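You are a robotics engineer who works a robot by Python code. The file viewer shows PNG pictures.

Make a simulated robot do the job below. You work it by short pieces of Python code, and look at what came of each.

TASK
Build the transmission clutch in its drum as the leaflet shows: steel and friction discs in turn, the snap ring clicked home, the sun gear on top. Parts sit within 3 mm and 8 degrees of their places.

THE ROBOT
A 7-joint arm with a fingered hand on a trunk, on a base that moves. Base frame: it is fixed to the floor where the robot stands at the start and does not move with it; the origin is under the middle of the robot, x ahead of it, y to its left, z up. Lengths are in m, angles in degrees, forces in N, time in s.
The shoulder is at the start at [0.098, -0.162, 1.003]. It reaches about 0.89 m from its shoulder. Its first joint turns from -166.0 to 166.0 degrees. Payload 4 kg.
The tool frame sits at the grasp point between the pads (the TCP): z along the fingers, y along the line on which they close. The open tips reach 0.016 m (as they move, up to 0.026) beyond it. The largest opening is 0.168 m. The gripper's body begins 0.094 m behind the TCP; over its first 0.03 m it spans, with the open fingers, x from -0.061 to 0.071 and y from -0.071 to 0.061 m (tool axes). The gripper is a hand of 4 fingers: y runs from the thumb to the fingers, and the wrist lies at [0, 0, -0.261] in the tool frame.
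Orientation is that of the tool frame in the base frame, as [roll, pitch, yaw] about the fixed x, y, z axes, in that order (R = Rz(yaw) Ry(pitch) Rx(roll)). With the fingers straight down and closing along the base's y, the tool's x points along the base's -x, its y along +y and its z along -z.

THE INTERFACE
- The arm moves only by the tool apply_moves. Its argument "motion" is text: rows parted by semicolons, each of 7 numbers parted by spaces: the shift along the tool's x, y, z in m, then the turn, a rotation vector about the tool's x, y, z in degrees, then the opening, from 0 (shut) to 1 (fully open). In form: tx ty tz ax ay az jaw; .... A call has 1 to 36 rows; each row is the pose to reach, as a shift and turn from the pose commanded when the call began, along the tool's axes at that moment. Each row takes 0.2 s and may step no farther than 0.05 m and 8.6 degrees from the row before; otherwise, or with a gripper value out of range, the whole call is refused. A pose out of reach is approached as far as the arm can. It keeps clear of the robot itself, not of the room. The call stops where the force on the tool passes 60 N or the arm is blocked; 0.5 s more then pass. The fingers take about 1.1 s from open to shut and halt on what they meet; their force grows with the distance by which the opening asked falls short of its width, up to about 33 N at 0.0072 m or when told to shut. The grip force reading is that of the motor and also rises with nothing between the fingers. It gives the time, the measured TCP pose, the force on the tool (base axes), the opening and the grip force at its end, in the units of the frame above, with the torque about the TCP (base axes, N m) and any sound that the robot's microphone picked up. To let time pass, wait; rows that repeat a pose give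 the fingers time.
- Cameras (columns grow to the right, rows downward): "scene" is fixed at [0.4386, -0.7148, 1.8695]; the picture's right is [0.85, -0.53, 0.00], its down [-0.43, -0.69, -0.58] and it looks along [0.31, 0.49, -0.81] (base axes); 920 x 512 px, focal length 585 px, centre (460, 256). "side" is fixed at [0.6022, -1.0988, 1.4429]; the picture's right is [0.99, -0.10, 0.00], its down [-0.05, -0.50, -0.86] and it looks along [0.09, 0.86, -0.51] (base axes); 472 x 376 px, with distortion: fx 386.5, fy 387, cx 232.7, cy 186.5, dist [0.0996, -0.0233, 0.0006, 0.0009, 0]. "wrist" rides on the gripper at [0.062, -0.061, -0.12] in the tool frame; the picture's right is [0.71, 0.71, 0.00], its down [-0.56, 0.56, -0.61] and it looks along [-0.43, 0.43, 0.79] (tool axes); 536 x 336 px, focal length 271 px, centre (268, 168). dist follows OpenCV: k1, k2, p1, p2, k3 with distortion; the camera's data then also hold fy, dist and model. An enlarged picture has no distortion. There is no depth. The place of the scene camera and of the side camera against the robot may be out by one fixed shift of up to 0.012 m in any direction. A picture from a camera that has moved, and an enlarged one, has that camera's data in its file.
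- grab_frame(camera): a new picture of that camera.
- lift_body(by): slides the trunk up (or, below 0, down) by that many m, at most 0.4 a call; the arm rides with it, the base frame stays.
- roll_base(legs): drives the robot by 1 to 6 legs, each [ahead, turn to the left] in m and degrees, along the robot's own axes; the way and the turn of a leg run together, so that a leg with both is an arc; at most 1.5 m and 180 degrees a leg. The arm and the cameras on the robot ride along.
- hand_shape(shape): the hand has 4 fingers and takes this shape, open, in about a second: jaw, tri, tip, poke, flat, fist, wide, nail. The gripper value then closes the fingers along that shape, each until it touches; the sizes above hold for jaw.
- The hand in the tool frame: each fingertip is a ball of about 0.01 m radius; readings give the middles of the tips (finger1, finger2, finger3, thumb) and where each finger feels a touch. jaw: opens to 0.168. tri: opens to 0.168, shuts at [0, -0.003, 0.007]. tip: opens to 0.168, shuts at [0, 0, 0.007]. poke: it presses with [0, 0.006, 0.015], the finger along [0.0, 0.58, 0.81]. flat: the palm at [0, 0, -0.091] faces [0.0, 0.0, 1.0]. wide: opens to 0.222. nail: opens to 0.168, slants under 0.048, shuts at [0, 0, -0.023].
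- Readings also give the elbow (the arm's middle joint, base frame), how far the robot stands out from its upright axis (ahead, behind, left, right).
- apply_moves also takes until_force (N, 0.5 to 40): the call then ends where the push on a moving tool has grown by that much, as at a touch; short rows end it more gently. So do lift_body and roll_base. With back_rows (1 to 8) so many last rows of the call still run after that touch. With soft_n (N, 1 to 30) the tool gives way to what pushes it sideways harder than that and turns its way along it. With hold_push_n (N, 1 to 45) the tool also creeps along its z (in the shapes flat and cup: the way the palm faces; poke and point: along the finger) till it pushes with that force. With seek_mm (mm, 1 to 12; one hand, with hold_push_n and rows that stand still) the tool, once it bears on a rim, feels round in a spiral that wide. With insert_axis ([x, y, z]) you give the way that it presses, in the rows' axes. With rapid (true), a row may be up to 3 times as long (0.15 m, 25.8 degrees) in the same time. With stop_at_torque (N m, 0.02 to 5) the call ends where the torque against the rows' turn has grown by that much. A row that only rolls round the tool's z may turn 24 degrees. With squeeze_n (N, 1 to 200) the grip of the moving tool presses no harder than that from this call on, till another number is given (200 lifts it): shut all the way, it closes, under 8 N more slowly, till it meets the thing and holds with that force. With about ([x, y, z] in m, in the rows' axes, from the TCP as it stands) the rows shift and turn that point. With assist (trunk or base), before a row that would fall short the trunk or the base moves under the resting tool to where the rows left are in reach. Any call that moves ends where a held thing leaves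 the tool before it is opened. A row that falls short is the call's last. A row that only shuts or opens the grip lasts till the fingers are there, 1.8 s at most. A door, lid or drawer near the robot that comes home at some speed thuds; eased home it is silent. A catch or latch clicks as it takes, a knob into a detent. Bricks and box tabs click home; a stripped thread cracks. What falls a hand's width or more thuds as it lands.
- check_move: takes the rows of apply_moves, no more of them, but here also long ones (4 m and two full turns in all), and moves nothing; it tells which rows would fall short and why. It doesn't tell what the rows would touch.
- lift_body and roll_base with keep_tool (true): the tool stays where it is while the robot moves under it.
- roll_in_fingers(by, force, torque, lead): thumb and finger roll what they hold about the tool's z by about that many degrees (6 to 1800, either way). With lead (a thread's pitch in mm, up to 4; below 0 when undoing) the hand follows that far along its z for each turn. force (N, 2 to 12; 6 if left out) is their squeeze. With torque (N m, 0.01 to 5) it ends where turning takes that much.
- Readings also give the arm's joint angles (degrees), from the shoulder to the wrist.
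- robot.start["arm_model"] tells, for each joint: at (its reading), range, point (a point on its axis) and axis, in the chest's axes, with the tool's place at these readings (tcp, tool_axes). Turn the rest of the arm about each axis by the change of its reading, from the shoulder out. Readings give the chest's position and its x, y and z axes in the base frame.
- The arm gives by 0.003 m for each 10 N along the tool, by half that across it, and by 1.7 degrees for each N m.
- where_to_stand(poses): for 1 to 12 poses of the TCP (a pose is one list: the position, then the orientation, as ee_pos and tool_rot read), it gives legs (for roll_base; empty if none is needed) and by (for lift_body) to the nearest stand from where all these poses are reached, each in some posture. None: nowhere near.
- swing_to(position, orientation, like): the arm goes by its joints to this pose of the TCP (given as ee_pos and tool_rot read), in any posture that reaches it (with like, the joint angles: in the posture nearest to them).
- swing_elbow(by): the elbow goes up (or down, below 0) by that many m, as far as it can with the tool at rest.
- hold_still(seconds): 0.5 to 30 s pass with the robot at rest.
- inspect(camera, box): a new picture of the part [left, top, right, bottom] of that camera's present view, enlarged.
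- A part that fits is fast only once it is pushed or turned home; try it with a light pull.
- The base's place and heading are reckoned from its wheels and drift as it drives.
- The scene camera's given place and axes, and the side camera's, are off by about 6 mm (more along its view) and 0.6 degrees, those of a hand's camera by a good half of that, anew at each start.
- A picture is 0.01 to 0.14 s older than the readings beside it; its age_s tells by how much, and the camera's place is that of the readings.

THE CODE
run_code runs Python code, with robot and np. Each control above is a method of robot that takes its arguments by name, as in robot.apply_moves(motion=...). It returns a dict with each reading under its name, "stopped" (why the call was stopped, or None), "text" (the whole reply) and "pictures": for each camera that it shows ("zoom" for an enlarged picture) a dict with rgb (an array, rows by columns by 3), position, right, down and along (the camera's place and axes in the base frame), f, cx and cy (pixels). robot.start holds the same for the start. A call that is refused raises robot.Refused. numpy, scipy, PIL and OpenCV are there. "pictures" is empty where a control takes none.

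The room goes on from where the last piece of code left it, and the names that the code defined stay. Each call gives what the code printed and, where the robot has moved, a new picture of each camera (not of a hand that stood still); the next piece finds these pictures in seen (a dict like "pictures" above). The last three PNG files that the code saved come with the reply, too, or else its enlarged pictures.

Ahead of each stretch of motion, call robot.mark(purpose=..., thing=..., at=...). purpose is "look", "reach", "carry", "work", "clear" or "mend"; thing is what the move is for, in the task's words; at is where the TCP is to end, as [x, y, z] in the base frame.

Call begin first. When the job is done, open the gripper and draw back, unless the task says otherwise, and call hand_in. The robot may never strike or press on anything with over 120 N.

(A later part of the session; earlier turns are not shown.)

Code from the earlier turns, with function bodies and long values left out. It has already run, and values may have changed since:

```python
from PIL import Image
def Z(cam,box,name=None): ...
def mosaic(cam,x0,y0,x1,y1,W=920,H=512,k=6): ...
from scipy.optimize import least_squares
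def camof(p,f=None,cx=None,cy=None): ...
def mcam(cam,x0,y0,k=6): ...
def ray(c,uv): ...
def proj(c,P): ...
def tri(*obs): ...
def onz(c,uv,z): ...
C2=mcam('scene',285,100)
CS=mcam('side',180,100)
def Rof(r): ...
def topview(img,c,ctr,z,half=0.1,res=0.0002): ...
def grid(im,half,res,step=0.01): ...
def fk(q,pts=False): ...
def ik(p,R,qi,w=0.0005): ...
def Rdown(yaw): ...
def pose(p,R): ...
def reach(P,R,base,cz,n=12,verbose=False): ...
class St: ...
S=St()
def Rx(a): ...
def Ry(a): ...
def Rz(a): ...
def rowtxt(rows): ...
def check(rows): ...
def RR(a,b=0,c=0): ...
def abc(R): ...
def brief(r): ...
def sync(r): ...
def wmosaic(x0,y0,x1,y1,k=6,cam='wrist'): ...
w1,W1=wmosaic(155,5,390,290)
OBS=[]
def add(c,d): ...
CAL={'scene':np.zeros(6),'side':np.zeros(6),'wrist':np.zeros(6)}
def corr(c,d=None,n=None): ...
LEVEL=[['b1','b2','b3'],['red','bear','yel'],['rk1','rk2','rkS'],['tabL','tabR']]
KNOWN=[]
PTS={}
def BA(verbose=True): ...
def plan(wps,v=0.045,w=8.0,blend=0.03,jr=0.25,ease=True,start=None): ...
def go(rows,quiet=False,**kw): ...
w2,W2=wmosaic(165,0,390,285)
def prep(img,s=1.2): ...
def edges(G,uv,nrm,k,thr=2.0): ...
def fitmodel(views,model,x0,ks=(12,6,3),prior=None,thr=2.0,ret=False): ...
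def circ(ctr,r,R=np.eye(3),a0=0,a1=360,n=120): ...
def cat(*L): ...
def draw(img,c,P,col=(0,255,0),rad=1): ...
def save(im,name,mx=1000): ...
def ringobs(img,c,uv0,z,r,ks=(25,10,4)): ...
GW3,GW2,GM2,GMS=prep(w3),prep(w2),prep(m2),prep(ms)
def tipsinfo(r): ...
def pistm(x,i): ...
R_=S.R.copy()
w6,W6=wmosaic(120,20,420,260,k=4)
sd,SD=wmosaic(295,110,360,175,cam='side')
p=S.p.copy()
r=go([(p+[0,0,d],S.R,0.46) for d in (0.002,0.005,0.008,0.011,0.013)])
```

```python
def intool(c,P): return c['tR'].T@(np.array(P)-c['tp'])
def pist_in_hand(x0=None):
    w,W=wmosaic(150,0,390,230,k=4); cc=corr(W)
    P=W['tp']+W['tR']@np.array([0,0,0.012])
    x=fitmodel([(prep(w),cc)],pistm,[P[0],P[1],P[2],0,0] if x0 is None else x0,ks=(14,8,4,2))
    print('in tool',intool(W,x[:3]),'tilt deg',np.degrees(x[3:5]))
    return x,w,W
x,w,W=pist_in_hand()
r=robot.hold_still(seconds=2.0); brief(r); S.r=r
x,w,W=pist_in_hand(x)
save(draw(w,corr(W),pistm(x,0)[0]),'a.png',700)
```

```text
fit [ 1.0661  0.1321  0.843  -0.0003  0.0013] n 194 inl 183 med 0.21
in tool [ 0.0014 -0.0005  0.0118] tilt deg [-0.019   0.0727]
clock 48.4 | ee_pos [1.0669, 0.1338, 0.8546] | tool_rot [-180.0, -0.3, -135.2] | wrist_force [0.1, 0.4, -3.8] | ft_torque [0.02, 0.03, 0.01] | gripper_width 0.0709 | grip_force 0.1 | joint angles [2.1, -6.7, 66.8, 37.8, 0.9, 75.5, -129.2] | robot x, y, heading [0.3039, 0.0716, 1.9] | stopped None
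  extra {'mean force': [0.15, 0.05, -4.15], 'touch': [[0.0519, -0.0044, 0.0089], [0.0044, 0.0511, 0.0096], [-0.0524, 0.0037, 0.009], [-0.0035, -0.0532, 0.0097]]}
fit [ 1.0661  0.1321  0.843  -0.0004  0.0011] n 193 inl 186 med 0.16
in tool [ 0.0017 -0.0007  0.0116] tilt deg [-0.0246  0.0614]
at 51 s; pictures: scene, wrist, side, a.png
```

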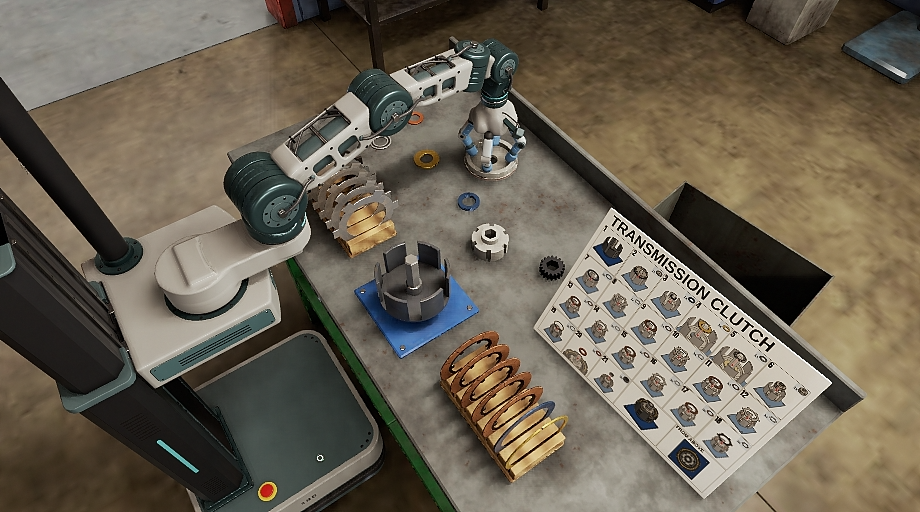

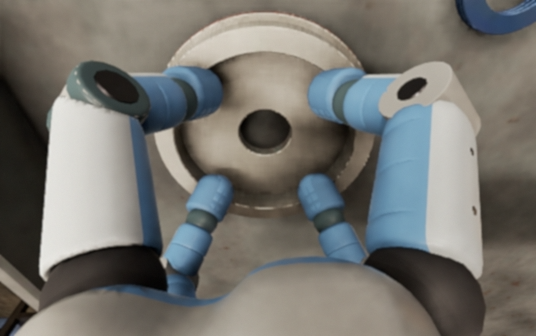

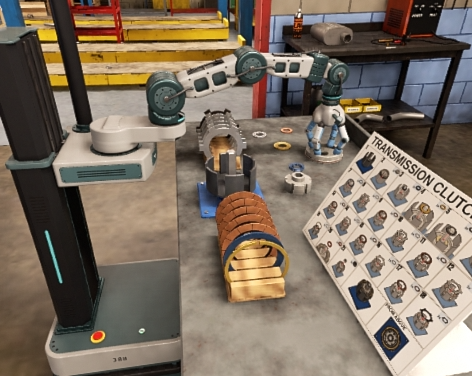

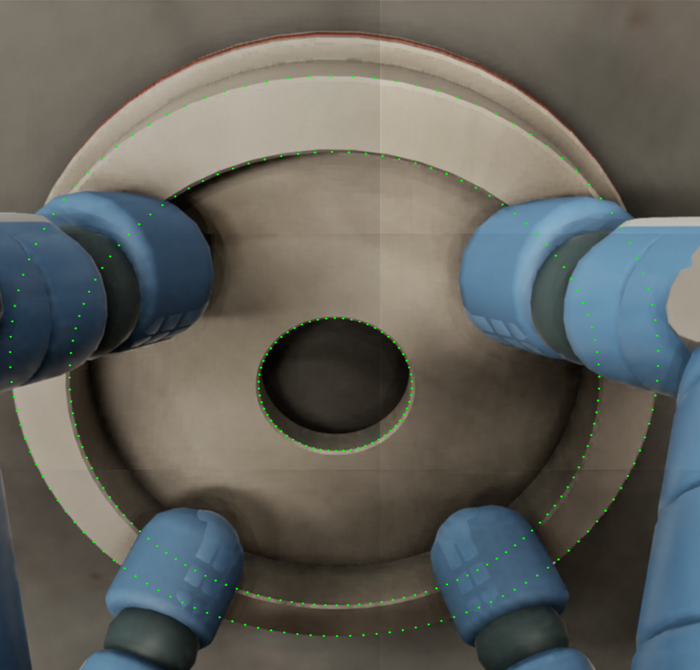

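```python
import inspect as _insp
TOOLOBS=[]  # (cam, uv, point in tool frame, sigma m)
cc=corr(W); TOOLOBS.append((W,proj(cc,x[:3])[0],np.array([-0.0003,-0.001,0.0088]),0.0009))
KNOWN[:]=[('pist',2,0.8412,0.0007),('phole',2,0.8279,0.0007)]
def BA(verbose=True):
    names=sorted({k for _,k,_ in OBS}); names=[n for n in names if sum(1 for o in OBS if o[1]==n)>1]
    obs=[o for o in OBS if o[1] in names]
    views=[]
    for c,_,_ in obs:
        if c['cam']=='wrist' and not any(np.allclose(c['pos'],v) for v in views): views.append(c['pos'])
    vid=lambda c:[i for i,v in enumerate(views) if np.allclose(c['pos'],v)][0]
    P0=np.array([tri(*[(corr(c),uv) for c,k,uv in obs if k==n])[0] for n in names])
    x0=np.r_[CAL['scene'],CAL['side'],CAL['wrist'],np.zeros(3),np.zeros(6*len(views)),P0.ravel()]
    nv=21+6*len(views);groups={}
    for c,k,uv in obs: groups.setdefault(id(c),[c,[],[],vid(c) if c['cam']=='wrist' else 0]); groups[id(c)][1].append(names.index(k)); groups[id(c)][2].append(uv)
    def f(x):
        cal={'scene':x[:6],'side':x[6:12],'wrist':x[12:18]};sh=x[18:21];P=x[nv:].reshape(-1,3);res=[]
        for c,ii,uv,vi in groups.values():
            n=x[21+6*vi:27+6*vi] if c['cam']=='wrist' else None
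            res.append(((proj(corr(c,cal[c['cam']],n),P[ii])-np.array(uv))/(1.3 if c['cam']!='wrist' else 2.0)).ravel())
        for k in ('scene','side'): res+=[(cal[k][:3]-sh)/0.006,cal[k][3:]/0.008]
        res+=[sh/0.009,cal['wrist'][:3]/0.003,cal['wrist'][3:]/0.005]
        N=x[21:nv].reshape(-1,6); res+=[(N[:,:3]/0.0006).ravel(),(N[:,3:]/0.0012).ravel()]
        for g in LEVEL:
            z=np.array([P[names.index(n),2] for n in g if n in names]); res.append((z-z.mean())/0.0003)
        for n,ax,v,sg in KNOWN: res.append([(P[names.index(n),ax]-v)/sg])
        for c,uv,pt,sg in TOOLOBS:
            k=corr(c,cal[c['cam']]); res.append(np.cross(c['tp']+c['tR']@pt-k['pos'],ray(k,uv))/sg)
        return np.concatenate(res)
    s=least_squares(f,x0,x_scale=0.001,loss='soft_l1',f_scale=2.0)
    x=s.x;CAL.update({'scene':x[:6],'side':x[6:12],'wrist':x[12:18]})
    sd=np.sqrt(np.diag(np.linalg.inv(s.jac.T@s.jac)))
    for i,n in enumerate(names):
        PTS[n]=x[nv+3*i:nv+3*i+3]
        if verbose: print(n,PTS[n],'+-',sd[nv+3*i:nv+3*i+3])
    print('cost',round(s.cost,1),len(s.fun),'he',CAL['wrist'],'sd',sd[12:18])
    return s
s=BA()
H=PTS['hex']
robot.mark(purpose='carry',thing='piston',at=[float(H[0]),float(H[1]),1.014])
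rows=plan([[1.055,0.128,0.895,44,0,0,0.46],[0.93,0.04,0.99,28,0,0,0.46],[0.78,-0.07,1.035,8,0,0,0.46],[H[0]+0.005,H[1]+0.003,1.03,0,0,0,0.46],[H[0],H[1],1.014,0,0,0,0.46]],v=0.03,blend=0.04)
print(len(rows),check(rows))
r=go(rows); tipsinfo(r)
```

```text
b1 [ 0.6252 -0.043   0.833 ] +- [0.0014 0.0016 0.0018]
b2 [ 0.6314 -0.2034  0.833 ] +- [0.0016 0.0016 0.0018]
b3 [ 0.7917 -0.1972  0.833 ] +- [0.0017 0.0016 0.0018]
bear [0.8698 0.3443 0.8245] +- [0.0015 0.0024 0.0015]
blue [0.9495 0.0512 0.8277] +- [0.0014 0.0017 0.0015]
gap [ 0.7232 -0.5074  0.9609] +- [0.0022 0.0023 0.002 ]
hex [ 0.7086 -0.1207  0.9735] +- [0.0013 0.0014 0.0018]
hub [ 0.919  -0.0826  0.8671] +- [0.0015 0.0016 0.0014]
leaf [ 0.8772 -0.3016  0.8237] +- [0.0019 0.002  0.0018]
phole [1.0974 0.1209 0.8277] +- [0.0012 0.0013 0.0006]
pist [1.0975 0.1212 0.8414] +- [0.0011 0.0013 0.0006]
red [0.988  0.376  0.8245] +- [0.0016 0.0025 0.0015]
rk1 [ 0.6689 -0.5244  0.8647] +- [0.0022 0.0024 0.0017]
rk2 [ 0.7778 -0.5214  0.8648] +- [0.0023 0.0024 0.0017]
rkS [0.7567 0.0569 0.8647] +- [0.0013 0.0018 0.0017]
tabL [0.6235 0.0652 0.9142] +- [0.0013 0.0017 0.0017]
tabR [0.7793 0.071  0.9141] +- [0.0013 0.0017 0.0016]
yel [0.938  0.2275 0.8245] +- [0.0014 0.002  0.0015]
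cost 16.5 173 he [-0.0007  0.0015 -0.0024 -0.0048  0.0026 -0.0019] sd [0.001  0.001  0.0024 0.0024 0.0025 0.0032]
19 every row is in reach
fingertips at the last pose, as now bent (base frame): [[0.666, -0.122, 1.008], [0.71, -0.079, 1.008], [0.754, -0.122, 1.007], [0.71, -0.167, 1.007]]
clock 55.6 | ee_pos [0.712, -0.1229, 1.0132] | tool_rot [179.8, 0.2, -179.6] | wrist_force [0.4, 0.0, -4.9] | ft_torque [0.0, 0.04, 0.0] | gripper_width 0.0709 | grip_force 0.0 | joint angles [35.1, -5.6, -17.7, 128.9, -0.8, 68.7, -117.1] | robot x, y, heading [0.3039, 0.0716, 1.9] | stopped None
  extra {'touch': [[0.0508, -0.0052, 0.0096], [0.0044, 0.0519, 0.0105], [-0.0516, 0.0049, 0.0102], [-0.0035, -0.053, 0.0103]], "joints allow a turn about the tool's z of": [310.0, -60.0]}
  tips [[0.0435, 0.0004, 0.0063], [-0.0004, 0.0427, 0.0064], [-0.0442, 0.0002, 0.0067], [0.001, -0.0444, 0.0067]] {'touch': [[0.0508, -0.0052, 0.0096], [0.0044, 0.0519, 0.0105], [-0.0516, 0.0049, 0.0102], [-0.0035, -0.053, 0.0103]]}
at 56 s; pictures: scene, wrist, side
```

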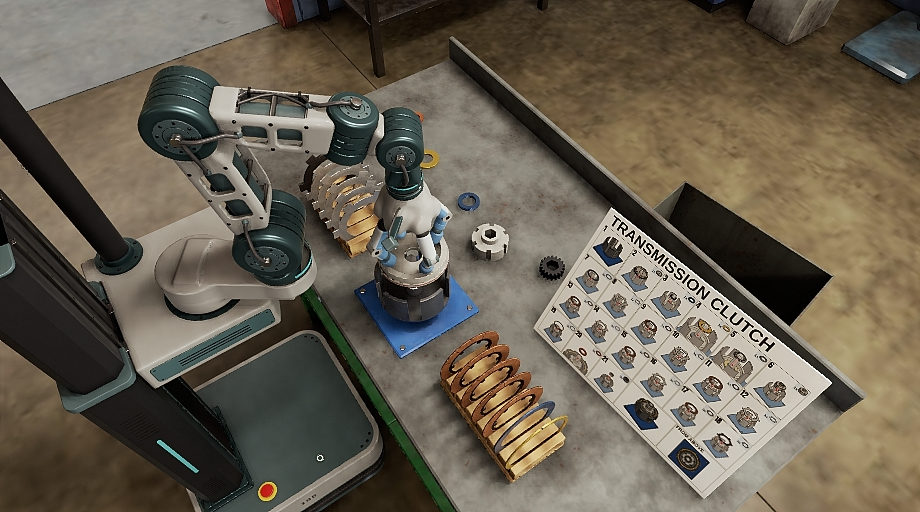

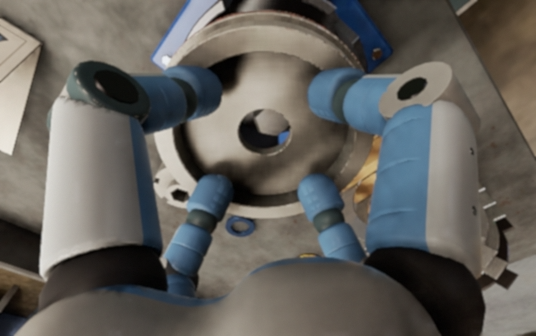

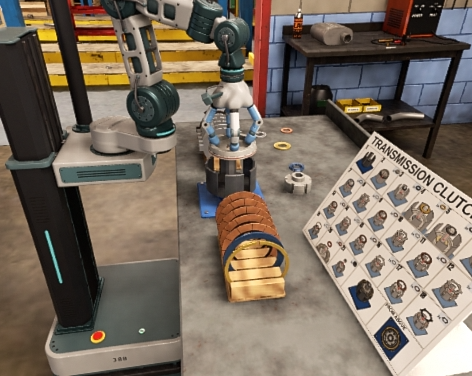

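```python
def seg(A,B,n=8):
    t=np.linspace(0.12,0.88,n)[:,None];A=np.array(A);B=np.array(B);d=(B-A)/np.linalg.norm(B-A)
    return A+(B-A)*t,np.tile(d,(n,1))
def hexe(ctr,af,yaw,R=np.eye(3),n=8):
    V=[np.array(ctr)+R@(af/np.sqrt(3)*np.array([np.cos(a),np.sin(a),0])) for a in np.radians(yaw+60*np.arange(7))]
    return cat(*[seg(V[i],V[i+1],n) for i in range(6)])
def wall(cx,cy,z,yaw,ro,ri,sw,ch=0.0015):
    L=[]
    for k in range(6):
        a=yaw+60*k
        L.append(circ([cx,cy,z-0.0004],ro,a0=a+13,a1=a+49,n=12)); L.append(circ([cx,cy,z-ch],ri,a0=a+13,a1=a+49,n=12))
    return cat(*L)
def slots(cx,cy,z,yaw,ro,ri,sw):
    L=[]
    for k in range(6):
        R=Rz(yaw+60*k)
        for sg in (-1,1):
            for rr in (ro,ri):
                P=np.array([cx,cy,z])+R@np.array([np.sqrt(rr**2-sw**2/4),sg*sw/2,0]); L.append(seg(P-[0,0,0.004],P-[0,0,0.04],6))
    return cat(*L)
def drumm(x,i): return cat(wall(*x[:7]),slots(*x[:7]),hexe([x[0],x[1],x[7]],x[8],x[3]))
V=[(GW2,corr(W2)),(GM2,corr(C2)),(GMS,corr(CS)),(prep(w1),corr(W1))]
xd=fitmodel(V[:3],drumm,[H[0],H[1],0.9358,2.2,0.073,0.0675,0.0245,H[2],0.0205],ks=(5,4,3,2))
save(draw(w2,corr(W2),drumm(xd,0)[0],rad=2)[300:1100,150:950],'a.png')
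w7,W7=wmosaic(150,0,400,245,k=6); G7=prep(w7)
xp=fitmodel([(G7,corr(W7))],pistm,[*(W7['tp']+W7['tR']@np.array([0,-0.001,0.009])),0,0],ks=(14,8,4,2))
print('piston in tool',intool(W7,xp[:3]))
im=draw(draw(w7,corr(W7),pistm(xp,0)[0],rad=2),corr(W7),drumm(xd,0)[0],(255,0,0),2)
save(im,'b.png',1100)
```

```text
fit [ 0.7081 -0.1212  0.9384  2.2489  0.073   0.0669  0.0241  0.9756  0.0201] n 856 inl 790 med 0.5
fit [ 0.7132 -0.1246  1.0039 -0.0047 -0.0093] n 160 inl 141 med 0.54
piston in tool [-0.0011 -0.0017  0.0093]
at 63 s; pictures: a.png, b.png
```

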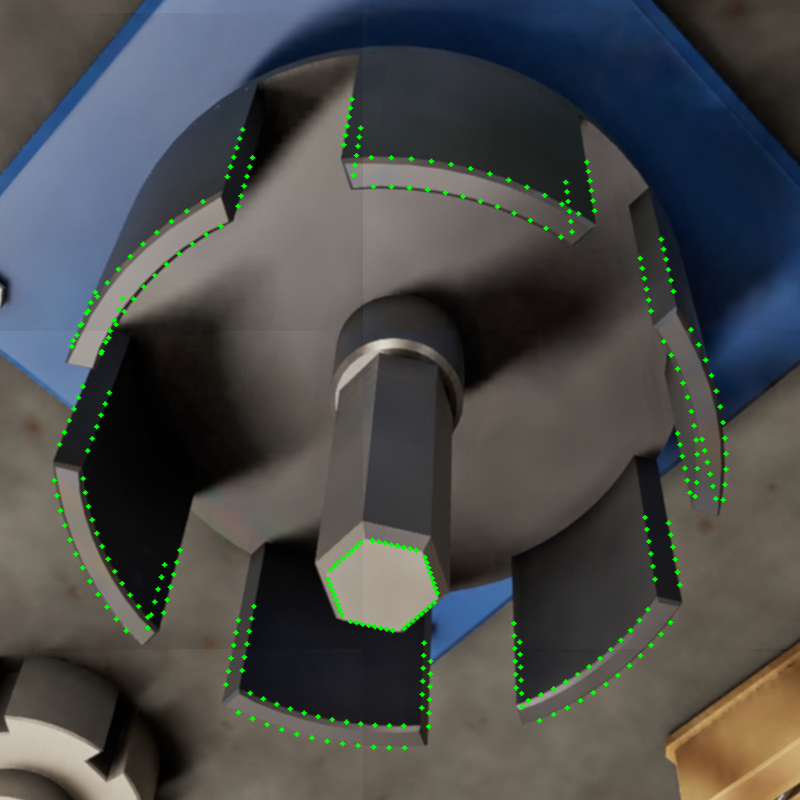

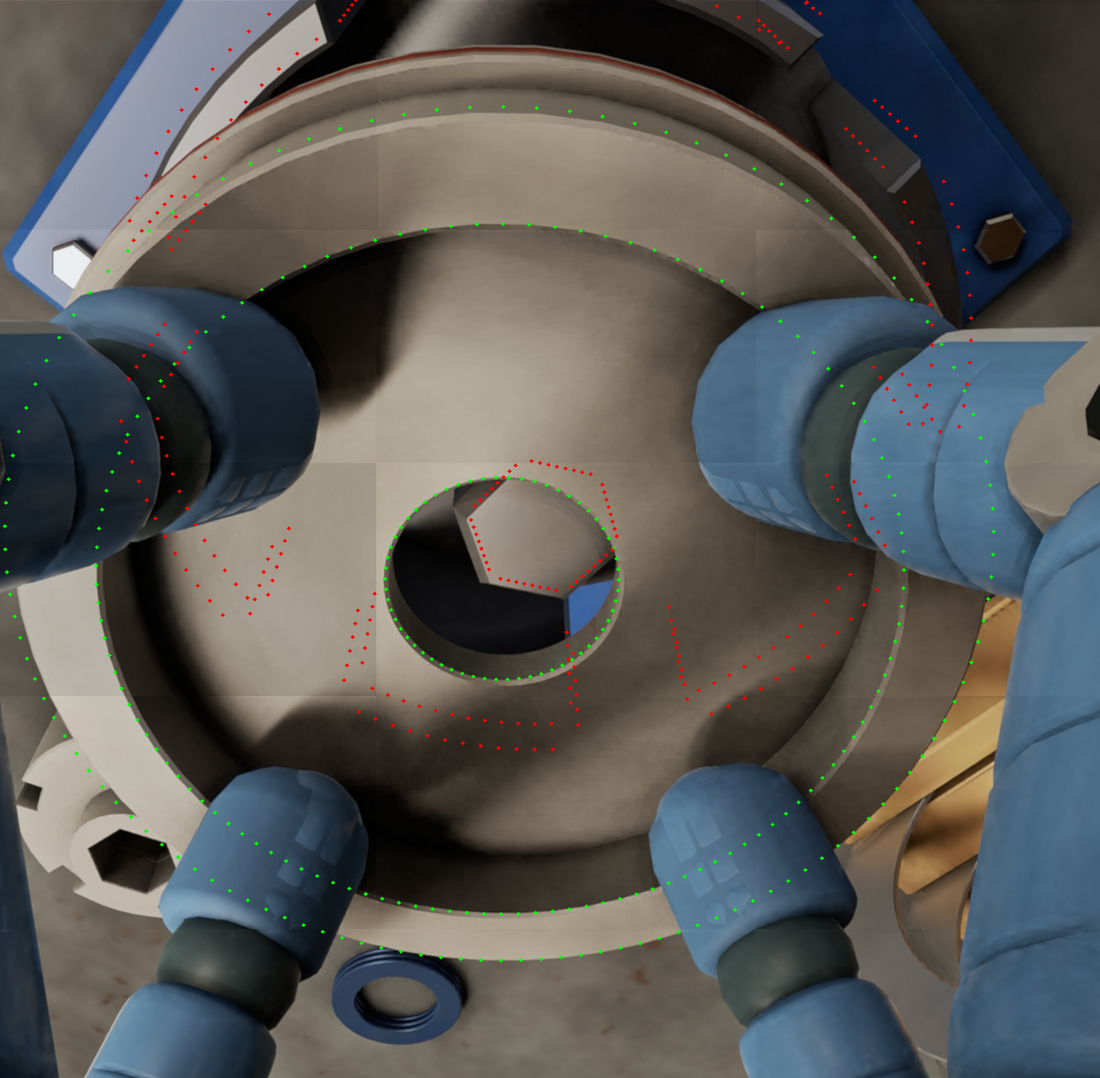

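```python
k=1500/1100
xh=fitmodel([(G7,corr(W7))],lambda x,i:hexe([x[0],x[1],H[2]],0.0201,2.25),[H[0],H[1]],ks=(14,8,4),thr=3)
add(W7,{'b1':(1001*k,240*k),'blue':(398*k,1000*k),'hub':(130*k,861*k),'hex':proj(corr(W7),[xh[0],xh[1],H[2]])[0]-0.5})
s=BA(False); print({n:PTS[n] for n in ('hex','b1','b2','b3','hub','blue')})
H=PTS['hex']
for c,G in [(W1,prep(w1)),(W2,GW2),(C2,GM2),(CS,GMS)]:
    xd=fitmodel([(G,corr(c))],lambda x,i:drumm([x[0],x[1],x[2],x[3],0.073,0.067,0.0241,x[2]+x[4],0.0201],i),[H[0],H[1],H[2]-0.0372,2.25,0.0372],ks=(6,4,3,2))
xd=fitmodel([(G7,corr(W7))],lambda x,i:drumm([x[0],x[1],x[2],2.25,0.073,0.067,0.0241,x[2]+0.0372,0.0201],i),[H[0],H[1],H[2]-0.0372],ks=(14,8,4,2),thr=4)
xp=fitmodel([(G7,corr(W7))],pistm,xp,ks=(14,8,4,2)); print('piston in tool',intool(W7,xp[:3]))
im=draw(draw(w7,corr(W7),pistm(xp,0)[0],rad=2),corr(W7),drumm([xd[0],xd[1],xd[2],2.25,0.073,0.067,0.0241,xd[2]+0.0372,0.0201],0)[0],(255,0,0),2)
save(im[:1000],'b.png',1100)
```

```text
fit [ 0.7117 -0.1197] n 27 inl 20 med 0.52
cost 27.7 187 he [-0.0004  0.0009 -0.0025 -0.0059  0.0005 -0.0043] sd [0.0009 0.001  0.0022 0.0023 0.0024 0.0032]
{'hex': array([ 0.7105, -0.12  ,  0.9721]), 'b1': array([ 0.626 , -0.0434,  0.8322]), 'b2': array([ 0.6325, -0.204 ,  0.8321]), 'b3': array([ 0.7932, -0.1976,  0.8321]), 'hub': array([ 0.9203, -0.083 ,  0.8667]), 'blue': array([0.9507, 0.0516, 0.8265])}
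fit [ 0.709  -0.1208  0.9374  2.22    0.0374] n 272 inl 260 med 0.47
fit [ 0.7087 -0.1216  0.9377  2.2965  0.0375] n 276 inl 266 med 0.48
fit [ 0.7087 -0.1225  0.9401  2.3624  0.0373] n 303 inl 290 med 0.47
fit [ 0.7094 -0.1224  0.9383  2.2928  0.0365] n 266 inl 242 med 0.28
fit [ 0.7098 -0.1203  0.9365] n 79 inl 63 med 0.43
fit [ 0.7132 -0.1249  1.0035 -0.0012 -0.0087] n 162 inl 148 med 0.65
piston in tool [-0.0011 -0.002   0.0097]
at 63 s; pictures: b.png
```

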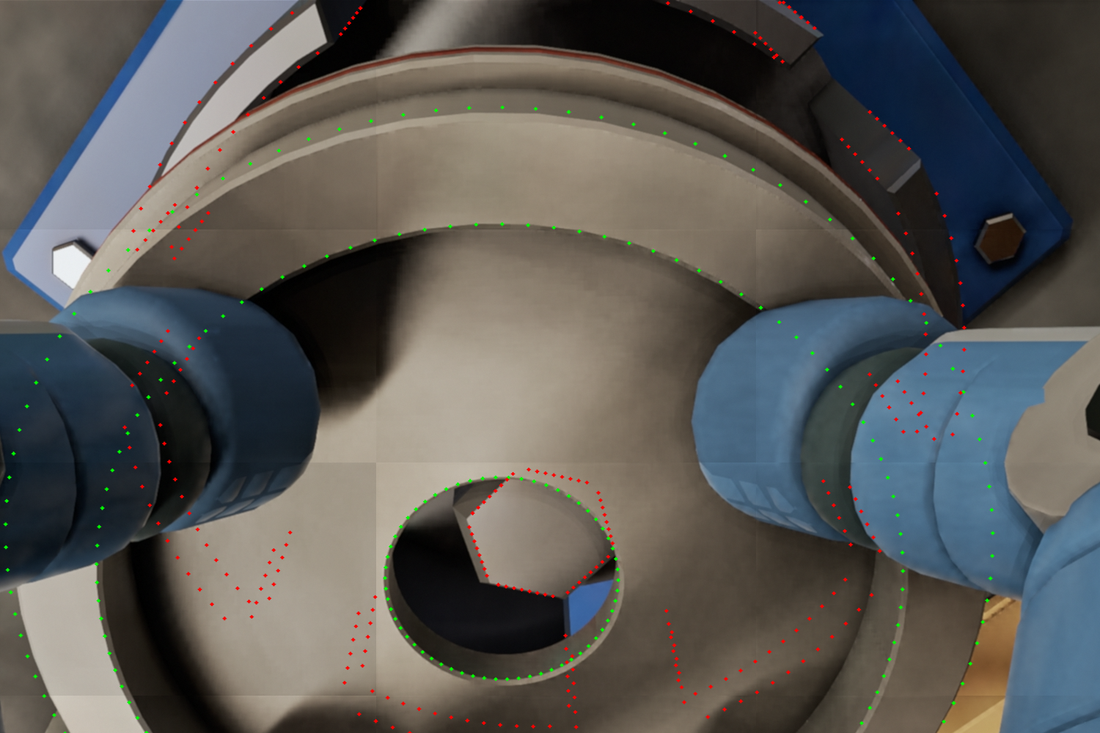

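```python
sd,SD=wmosaic(190,70,280,200,cam='side'); sm,SM=wmosaic(360,190,470,330,cam='scene')
r=S.r; Rm=Rof(r); pm=np.array(r['ee_pos'])
def toolgrid(img,c,sgn=(1,-1)):
    im=img.copy()
    for rr in np.arange(0.02,0.101,0.01):
        for zz in np.arange(-0.1,0.021,0.01):
            for sg in sgn:
                im=draw(im,c,pm+Rm@np.array([sg*rr,0,zz]),(255,0,0) if abs(rr-0.05)<1e-6 or abs(zz)<1e-6 or abs(zz+0.05)<1e-6 else (0,200,0),1)
    return im
Image.fromarray(toolgrid(sd,corr(SD))).resize((1080,1560),Image.BICUBIC).crop((0,100,1080,1250)).save('a.png')
```

```text
at 67 s; pictures: a.png
```

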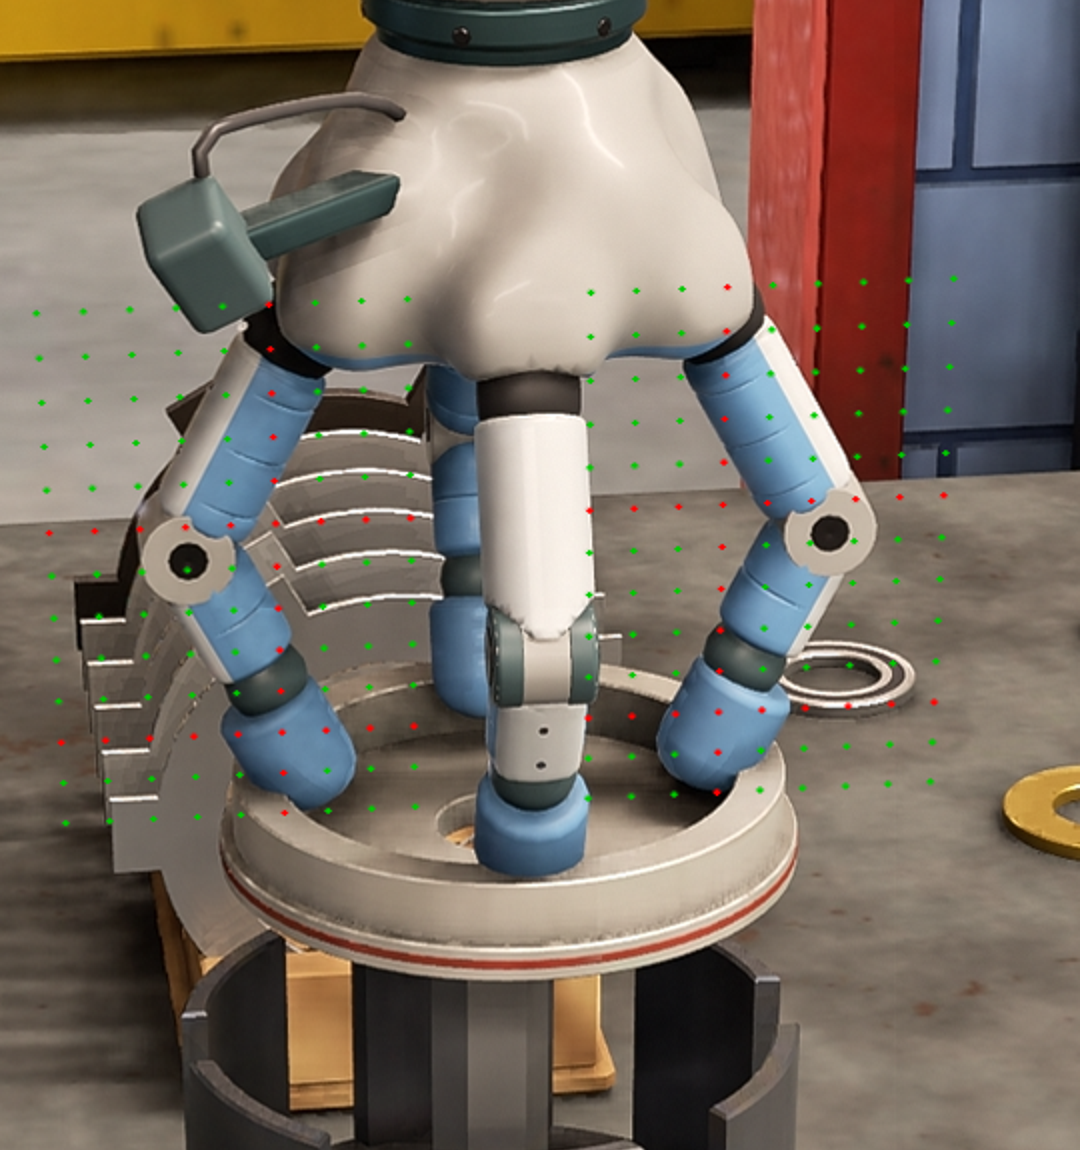

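```python
DC=np.array([0.7098,-0.1203]); ZW=0.9365; DY=2.28
c=corr(C2); A=onz(c,(606,923),0.9401-0.0015); 
zs=np.linspace(0.86,0.89,301); d=[np.linalg.norm(proj(c,[A[0],A[1],z])[0]-[623,1036]) for z in zs]; print('wall height',0.9401-zs[np.argmin(d)])
def resync(load=True):
    r=S.r; S.p=np.array(r['ee_pos'],float); S.R=Rof(r)
    if load: S.p=S.p-np.array([0,0,0.0003*r['wrist_force'][2]])*0.8
resync()
tg=np.array(S.r['ee_pos'])[:2]+[-0.0031,0.0043]; print(tg)
robot.mark(purpose='carry',thing='piston',at=[float(tg[0]),float(tg[1]),0.922])
R0=RR(0.4)
rows=[(np.array([*(tg+[0.001,-0.001]),1.012]),R0,0.46),(np.array([*tg,1.008]),R0,0.46)]+[(np.array([*tg,z]),R0,0.46) for z in np.arange(1.003,0.9225,-0.005)]
r=go(rows,until_force=4); tipsinfo(r)
```

```text
wall height 0.06700000000000006
[ 0.7089 -0.1186]
clock 70.5 | ee_pos [0.7079, -0.1177, 0.9612] | tool_rot [179.9, -0.2, -179.8] | wrist_force [0.7, 0.3, -3.9] | ft_torque [0.03, -0.02, -0.03] | gripper_width 0.0705 | grip_force 0.1 | joint angles [34.7, -6.2, -14.6, 136.8, -0.1, 58.0, -116.7] | robot x, y, heading [0.3039, 0.0716, 1.9] | stopped stopped in row 12: the force on the tool changed by as much as was asked; the commanded pose now lies on the row's line, as far along as the tool got
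  extra {'touch': [[0.0507, -0.0051, 0.0096], [0.0045, 0.0507, 0.0098], [-0.0525, 0.0049, 0.0095], [-0.0041, -0.0529, 0.0104]], "joints allow a turn about the tool's z of": [310.0, -70.0], 'stopped in row 12': "the force on the tool changed by as much as was asked; the commanded pose now lies on the row's line, as far along as the tool got"}
  tips [[0.0435, 0.0004, 0.0063], [-0.0004, 0.0427, 0.0064], [-0.0442, 0.0002, 0.0067], [0.001, -0.0444, 0.0067]] {'touch': [[0.0507, -0.0051, 0.0096], [0.0045, 0.0507, 0.0098], [-0.0525, 0.0049, 0.0095], [-0.0041, -0.0529, 0.0104]]}
at 71 s; pictures: scene, wrist, side
```

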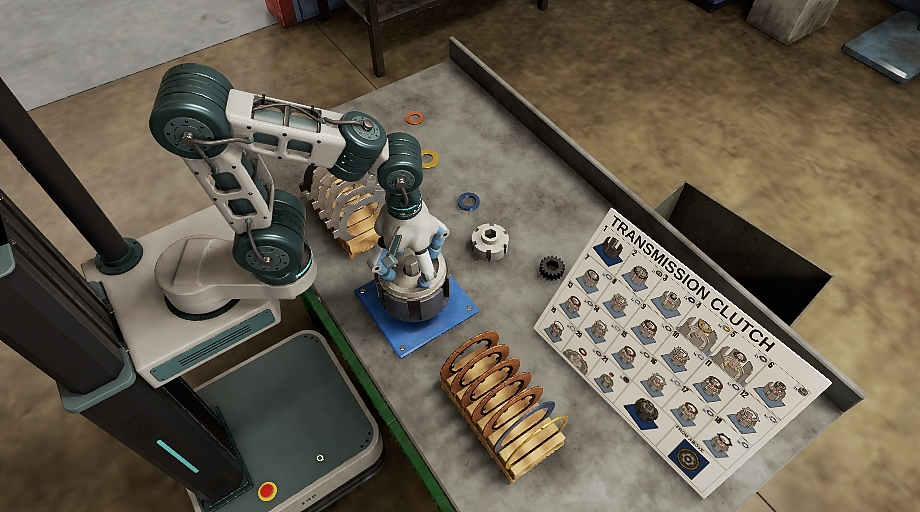

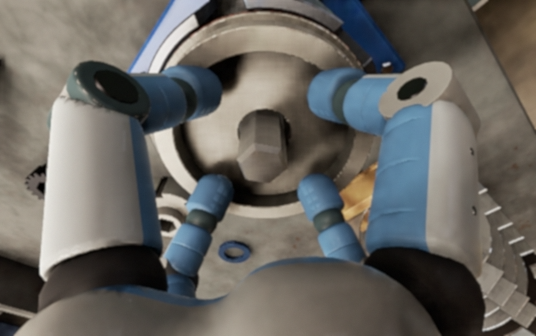

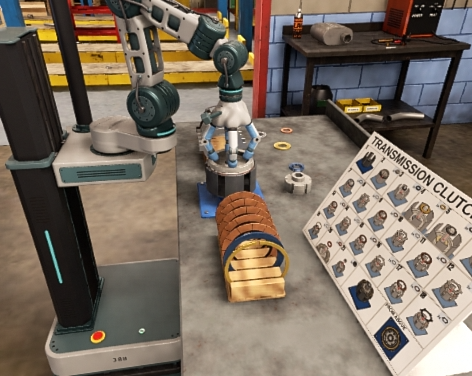

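```python
def dm(x): return drumm([x[0],x[1],x[2],DY,0.073,0.067,0.0241,x[2]+0.0372,0.0201],0)
w8,W8=wmosaic(130,0,410,245,k=5); G8=prep(w8)
xp=fitmodel([(G8,corr(W8))],pistm,[*(W8['tp']+W8['tR']@np.array([-0.0005,-0.001,0.009])),0,0],ks=(10,6,4,2)); print('piston in tool',intool(W8,xp[:3]))
xd=fitmodel([(G8,corr(W8))],lambda x,i:dm(x),[*DC,ZW],ks=(14,8,4,2),thr=3)
im=draw(draw(w8,corr(W8),pistm(xp,0)[0],rad=2),corr(W8),dm(xd)[0],(255,0,0),2)
save(im,'b.png',1100)
sd,SD=wmosaic(195,140,270,215,cam='side'); Image.fromarray(sd).resize((900,900)).save('a.png')
```

```text
fit [ 0.7086 -0.1202  0.9532  0.0046 -0.0011] n 171 inl 160 med 0.41
piston in tool [-0.0007 -0.0025  0.008 ]
fit [ 0.7096 -0.1201  0.9361] n 75 inl 70 med 0.5
at 78 s; pictures: b.png, a.png
```

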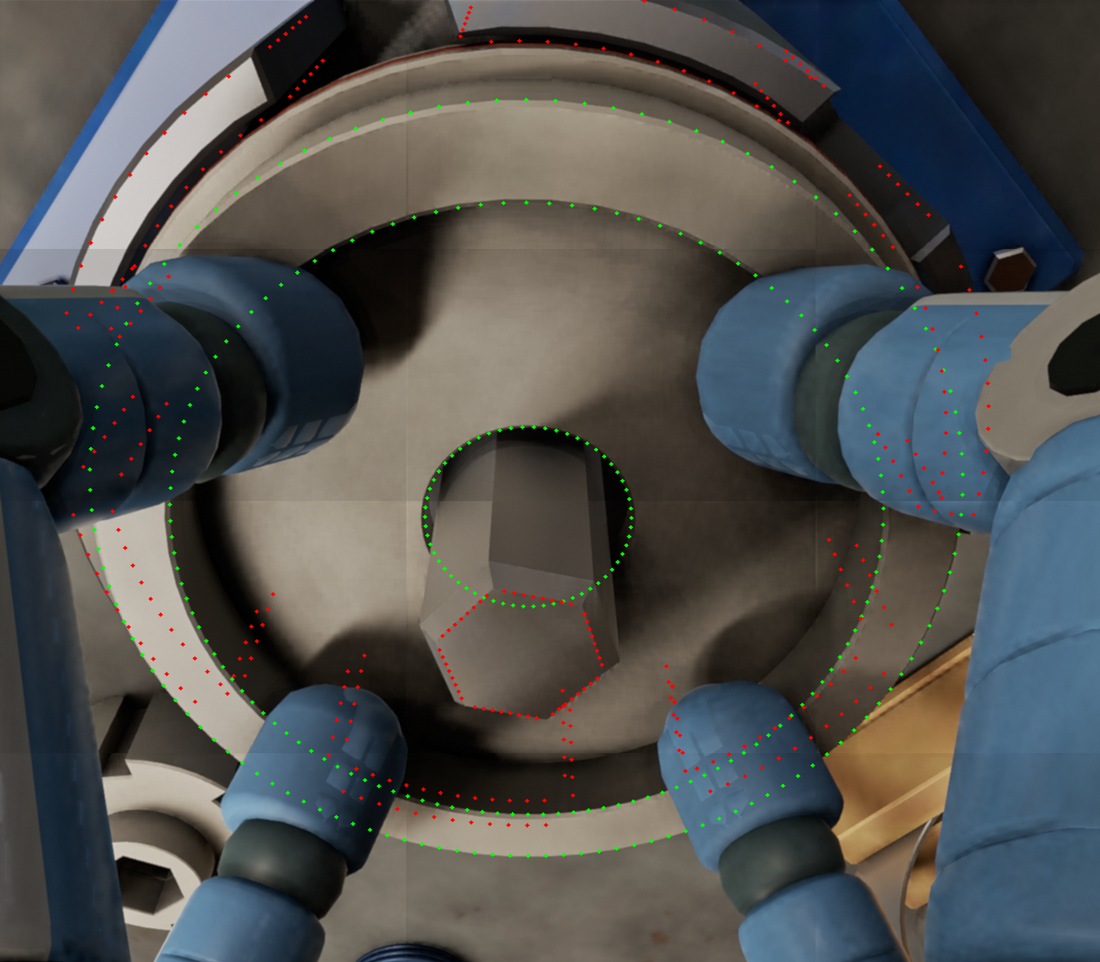

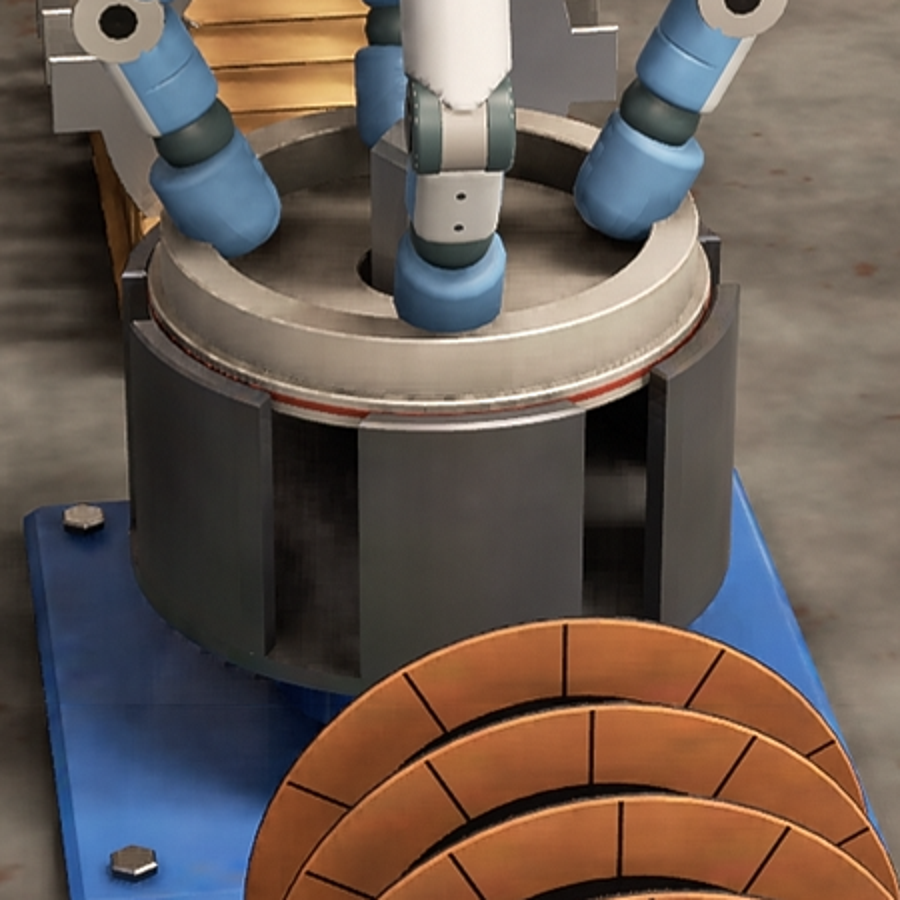

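```python
resync(); tg=np.array(S.r['ee_pos'])[:2]+[0.0009,0.0]
rows=[(np.array([*tg,z]),S.R,0.46) for z in np.arange(0.958,0.9175,-0.005)]
r=go(rows,until_force=6); tipsinfo(r)
```

```text
clock 82.2 | ee_pos [0.7082, -0.1187, 0.918] | tool_rot [179.9, -0.2, -179.8] | wrist_force [0.8, -0.1, -4.0] | ft_torque [0.0, -0.01, 0.01] | gripper_width 0.0707 | grip_force 0.0 | joint angles [34.8, -6.4, -8.6, 141.2, 0.0, 47.6, -116.6] | robot x, y, heading [0.3039, 0.0716, 1.9] | stopped None
  extra {'touch': [[0.0509, -0.0057, 0.01], [0.0056, 0.0504, 0.0099], [-0.0514, 0.0053, 0.0109], [-0.0054, -0.053, 0.0104]], "joints allow a turn about the tool's z of": [310.0, -70.0]}
  tips [[0.0435, 0.0004, 0.0063], [-0.0004, 0.0427, 0.0064], [-0.0442, 0.0002, 0.0067], [0.001, -0.0444, 0.0067]] {'touch': [[0.0509, -0.0057, 0.01], [0.0056, 0.0504, 0.0099], [-0.0514, 0.0053, 0.0109], [-0.0054, -0.053, 0.0104]]}
at 82 s; pictures: scene, wrist, side
```

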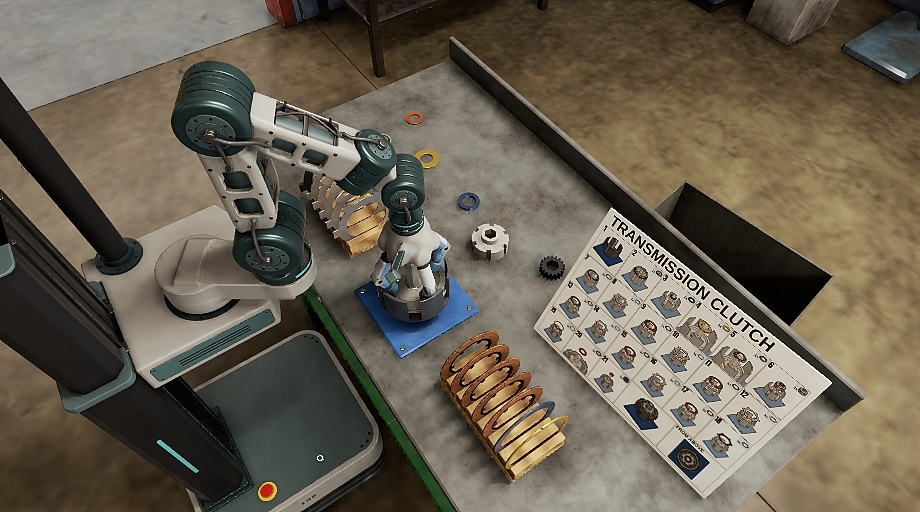

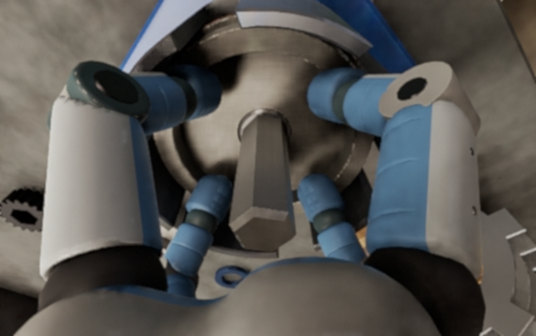

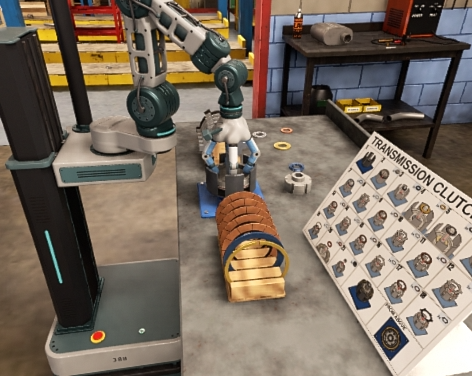

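```python
robot.mark(purpose='carry',thing='piston',at=[float(tg[0]),float(tg[1]),0.905])
rows=[(np.array([*tg,z]),S.R,0.46) for z in np.arange(0.915,0.897,-0.003)]
r=go(rows,until_force=3); tipsinfo(r)
```

```text
clock 84.0 | ee_pos [0.7081, -0.1194, 0.9174] | tool_rot [179.7, -0.2, -179.8] | wrist_force [-0.2, -0.3, -2.3] | ft_torque [0.09, 0.01, 0.01] | gripper_width 0.0707 | grip_force 0.0 | joint angles [35.0, -6.3, -8.2, 141.2, -0.3, 47.3, -116.6] | robot x, y, heading [0.3039, 0.0716, 1.9] | stopped stopped in row 2: the force on the tool changed by as much as was asked; the commanded pose now lies on the row's line, as far along as the tool got
  extra {'touch': [[0.0512, -0.0048, 0.0098], [0.0053, 0.0507, 0.009], [-0.0519, 0.0055, 0.0097], [-0.0046, -0.0524, 0.0096]], "joints allow a turn about the tool's z of": [310.0, -70.0], 'stopped in row 2': "the force on the tool changed by as much as was asked; the commanded pose now lies on the row's line, as far along as the tool got"}
  tips [[0.0435, 0.0004, 0.0063], [-0.0004, 0.0427, 0.0064], [-0.0442, 0.0002, 0.0067], [0.001, -0.0444, 0.0067]] {'touch': [[0.0512, -0.0048, 0.0098], [0.0053, 0.0507, 0.009], [-0.0519, 0.0055, 0.0097], [-0.0046, -0.0524, 0.0096]]}
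at 84 s; pictures: scene, wrist, side
```

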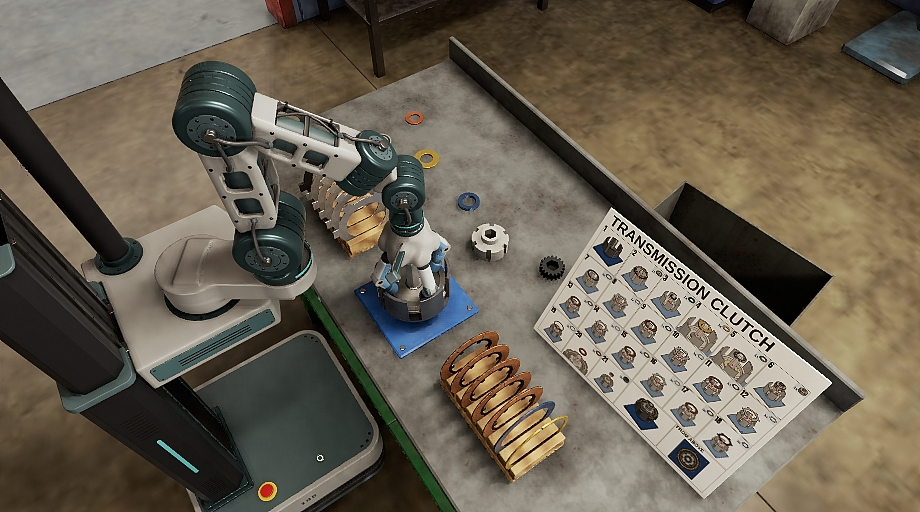

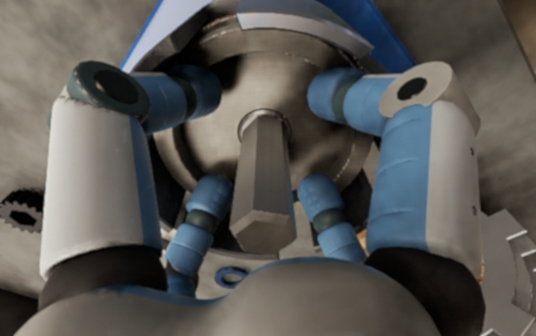

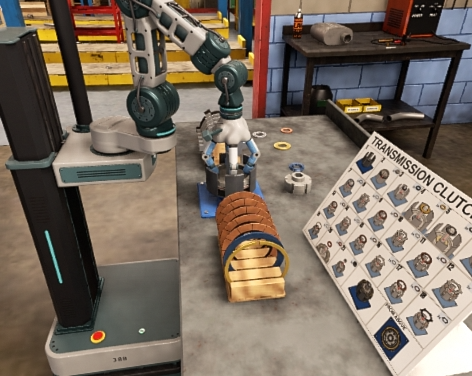

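```python
robot.mark(purpose='clear',thing='piston',at=[float(tg[0]),float(tg[1]),0.93])
p=S.p.copy()
r=go([(p,S.R,0.38),(p,S.R,0.30)]); tipsinfo(r)
w9,W9=wmosaic(130,0,410,245,k=4); save(w9,'a.png',800)
B=PTS['blue']
robot.mark(purpose='reach',thing='blue spring ring',at=[float(B[0]),float(B[1]),0.875])
resync()
rows=plan([[p[0],p[1],1.015,0,0,0,0.30],[0.80,-0.06,1.015,0,0,0,0.34],[B[0]-0.01,B[1]-0.007,0.92,0,0,0,0.42],[B[0],B[1],0.875,0,0,0,0.42]],blend=0.035)
print(len(rows),min(x[0][2] for x in rows if np.linalg.norm(x[0][:2]-DC)>0.012 and np.linalg.norm(x[0][:2]-DC)<0.12))
r=go(rows); tipsinfo(r)
sm,SM=wmosaic(365,225,465,335,cam='scene'); save(sm,'b.png')
```

```text
clock 85.9 | ee_pos [0.7076, -0.1171, 0.9198] | tool_rot [180.0, -0.1, -179.7] | wrist_force [-0.5, 2.3, 2.9] | ft_torque [0.0, -0.05, 0.0] | gripper_width 0.0444 | grip_force 2.6 | joint angles [34.7, -6.5, -8.6, 141.3, -0.1, 47.5, -116.5] | robot x, y, heading [0.3038, 0.0716, 1.9] | stopped None
  extra {'mean force': [-0.93, 1.15, 1.36], 'touch': [[0.0143, -0.0028, 0.0012], [0.0002, 0.0086, 0.0013], [-0.0125, -0.0022, 0.002], None], "joints allow a turn about the tool's z of": [310.0, -70.0]}
  tips [[0.0206, 0.0003, 0.002], [-0.0001, 0.0176, 0.0003], [-0.0217, 0.0003, 0.0017], [0.0001, -0.0238, 0.0025]] {'touch': [[0.0143, -0.0028, 0.0012], [0.0002, 0.0086, 0.0013], [-0.0125, -0.0022, 0.002], None]}
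12 1.0143906896141939
clock 86.6 | ee_pos [0.7079, -0.1204, 0.9172] | tool_rot [180.0, -0.2, -179.8] | wrist_force [0.4, 0.3, 0.3] | ft_torque [0.02, -0.02, -0.01] | gripper_width 0.0523 | grip_force 0.1 | joint angles [34.8, -6.4, -8.1, 141.2, -0.1, 47.1, -116.5] | robot x, y, heading [0.3039, 0.0716, 1.8] | stopped stopped in row 1: the held thing left the tool; the commanded pose is now the measured one
  extra {"joints allow a turn about the tool's z of": [310.0, -70.0], 'stopped in row 1': 'the held thing left the tool; the commanded pose is now the measured one'}
  tips [[0.0342, -0.0006, 0.006], [0.0, 0.0336, 0.0064], [-0.0349, 0.0002, 0.0064], [0.0003, -0.0356, 0.006]] {}
at 87 s; pictures: scene, wrist, side, a.png, b.png
```

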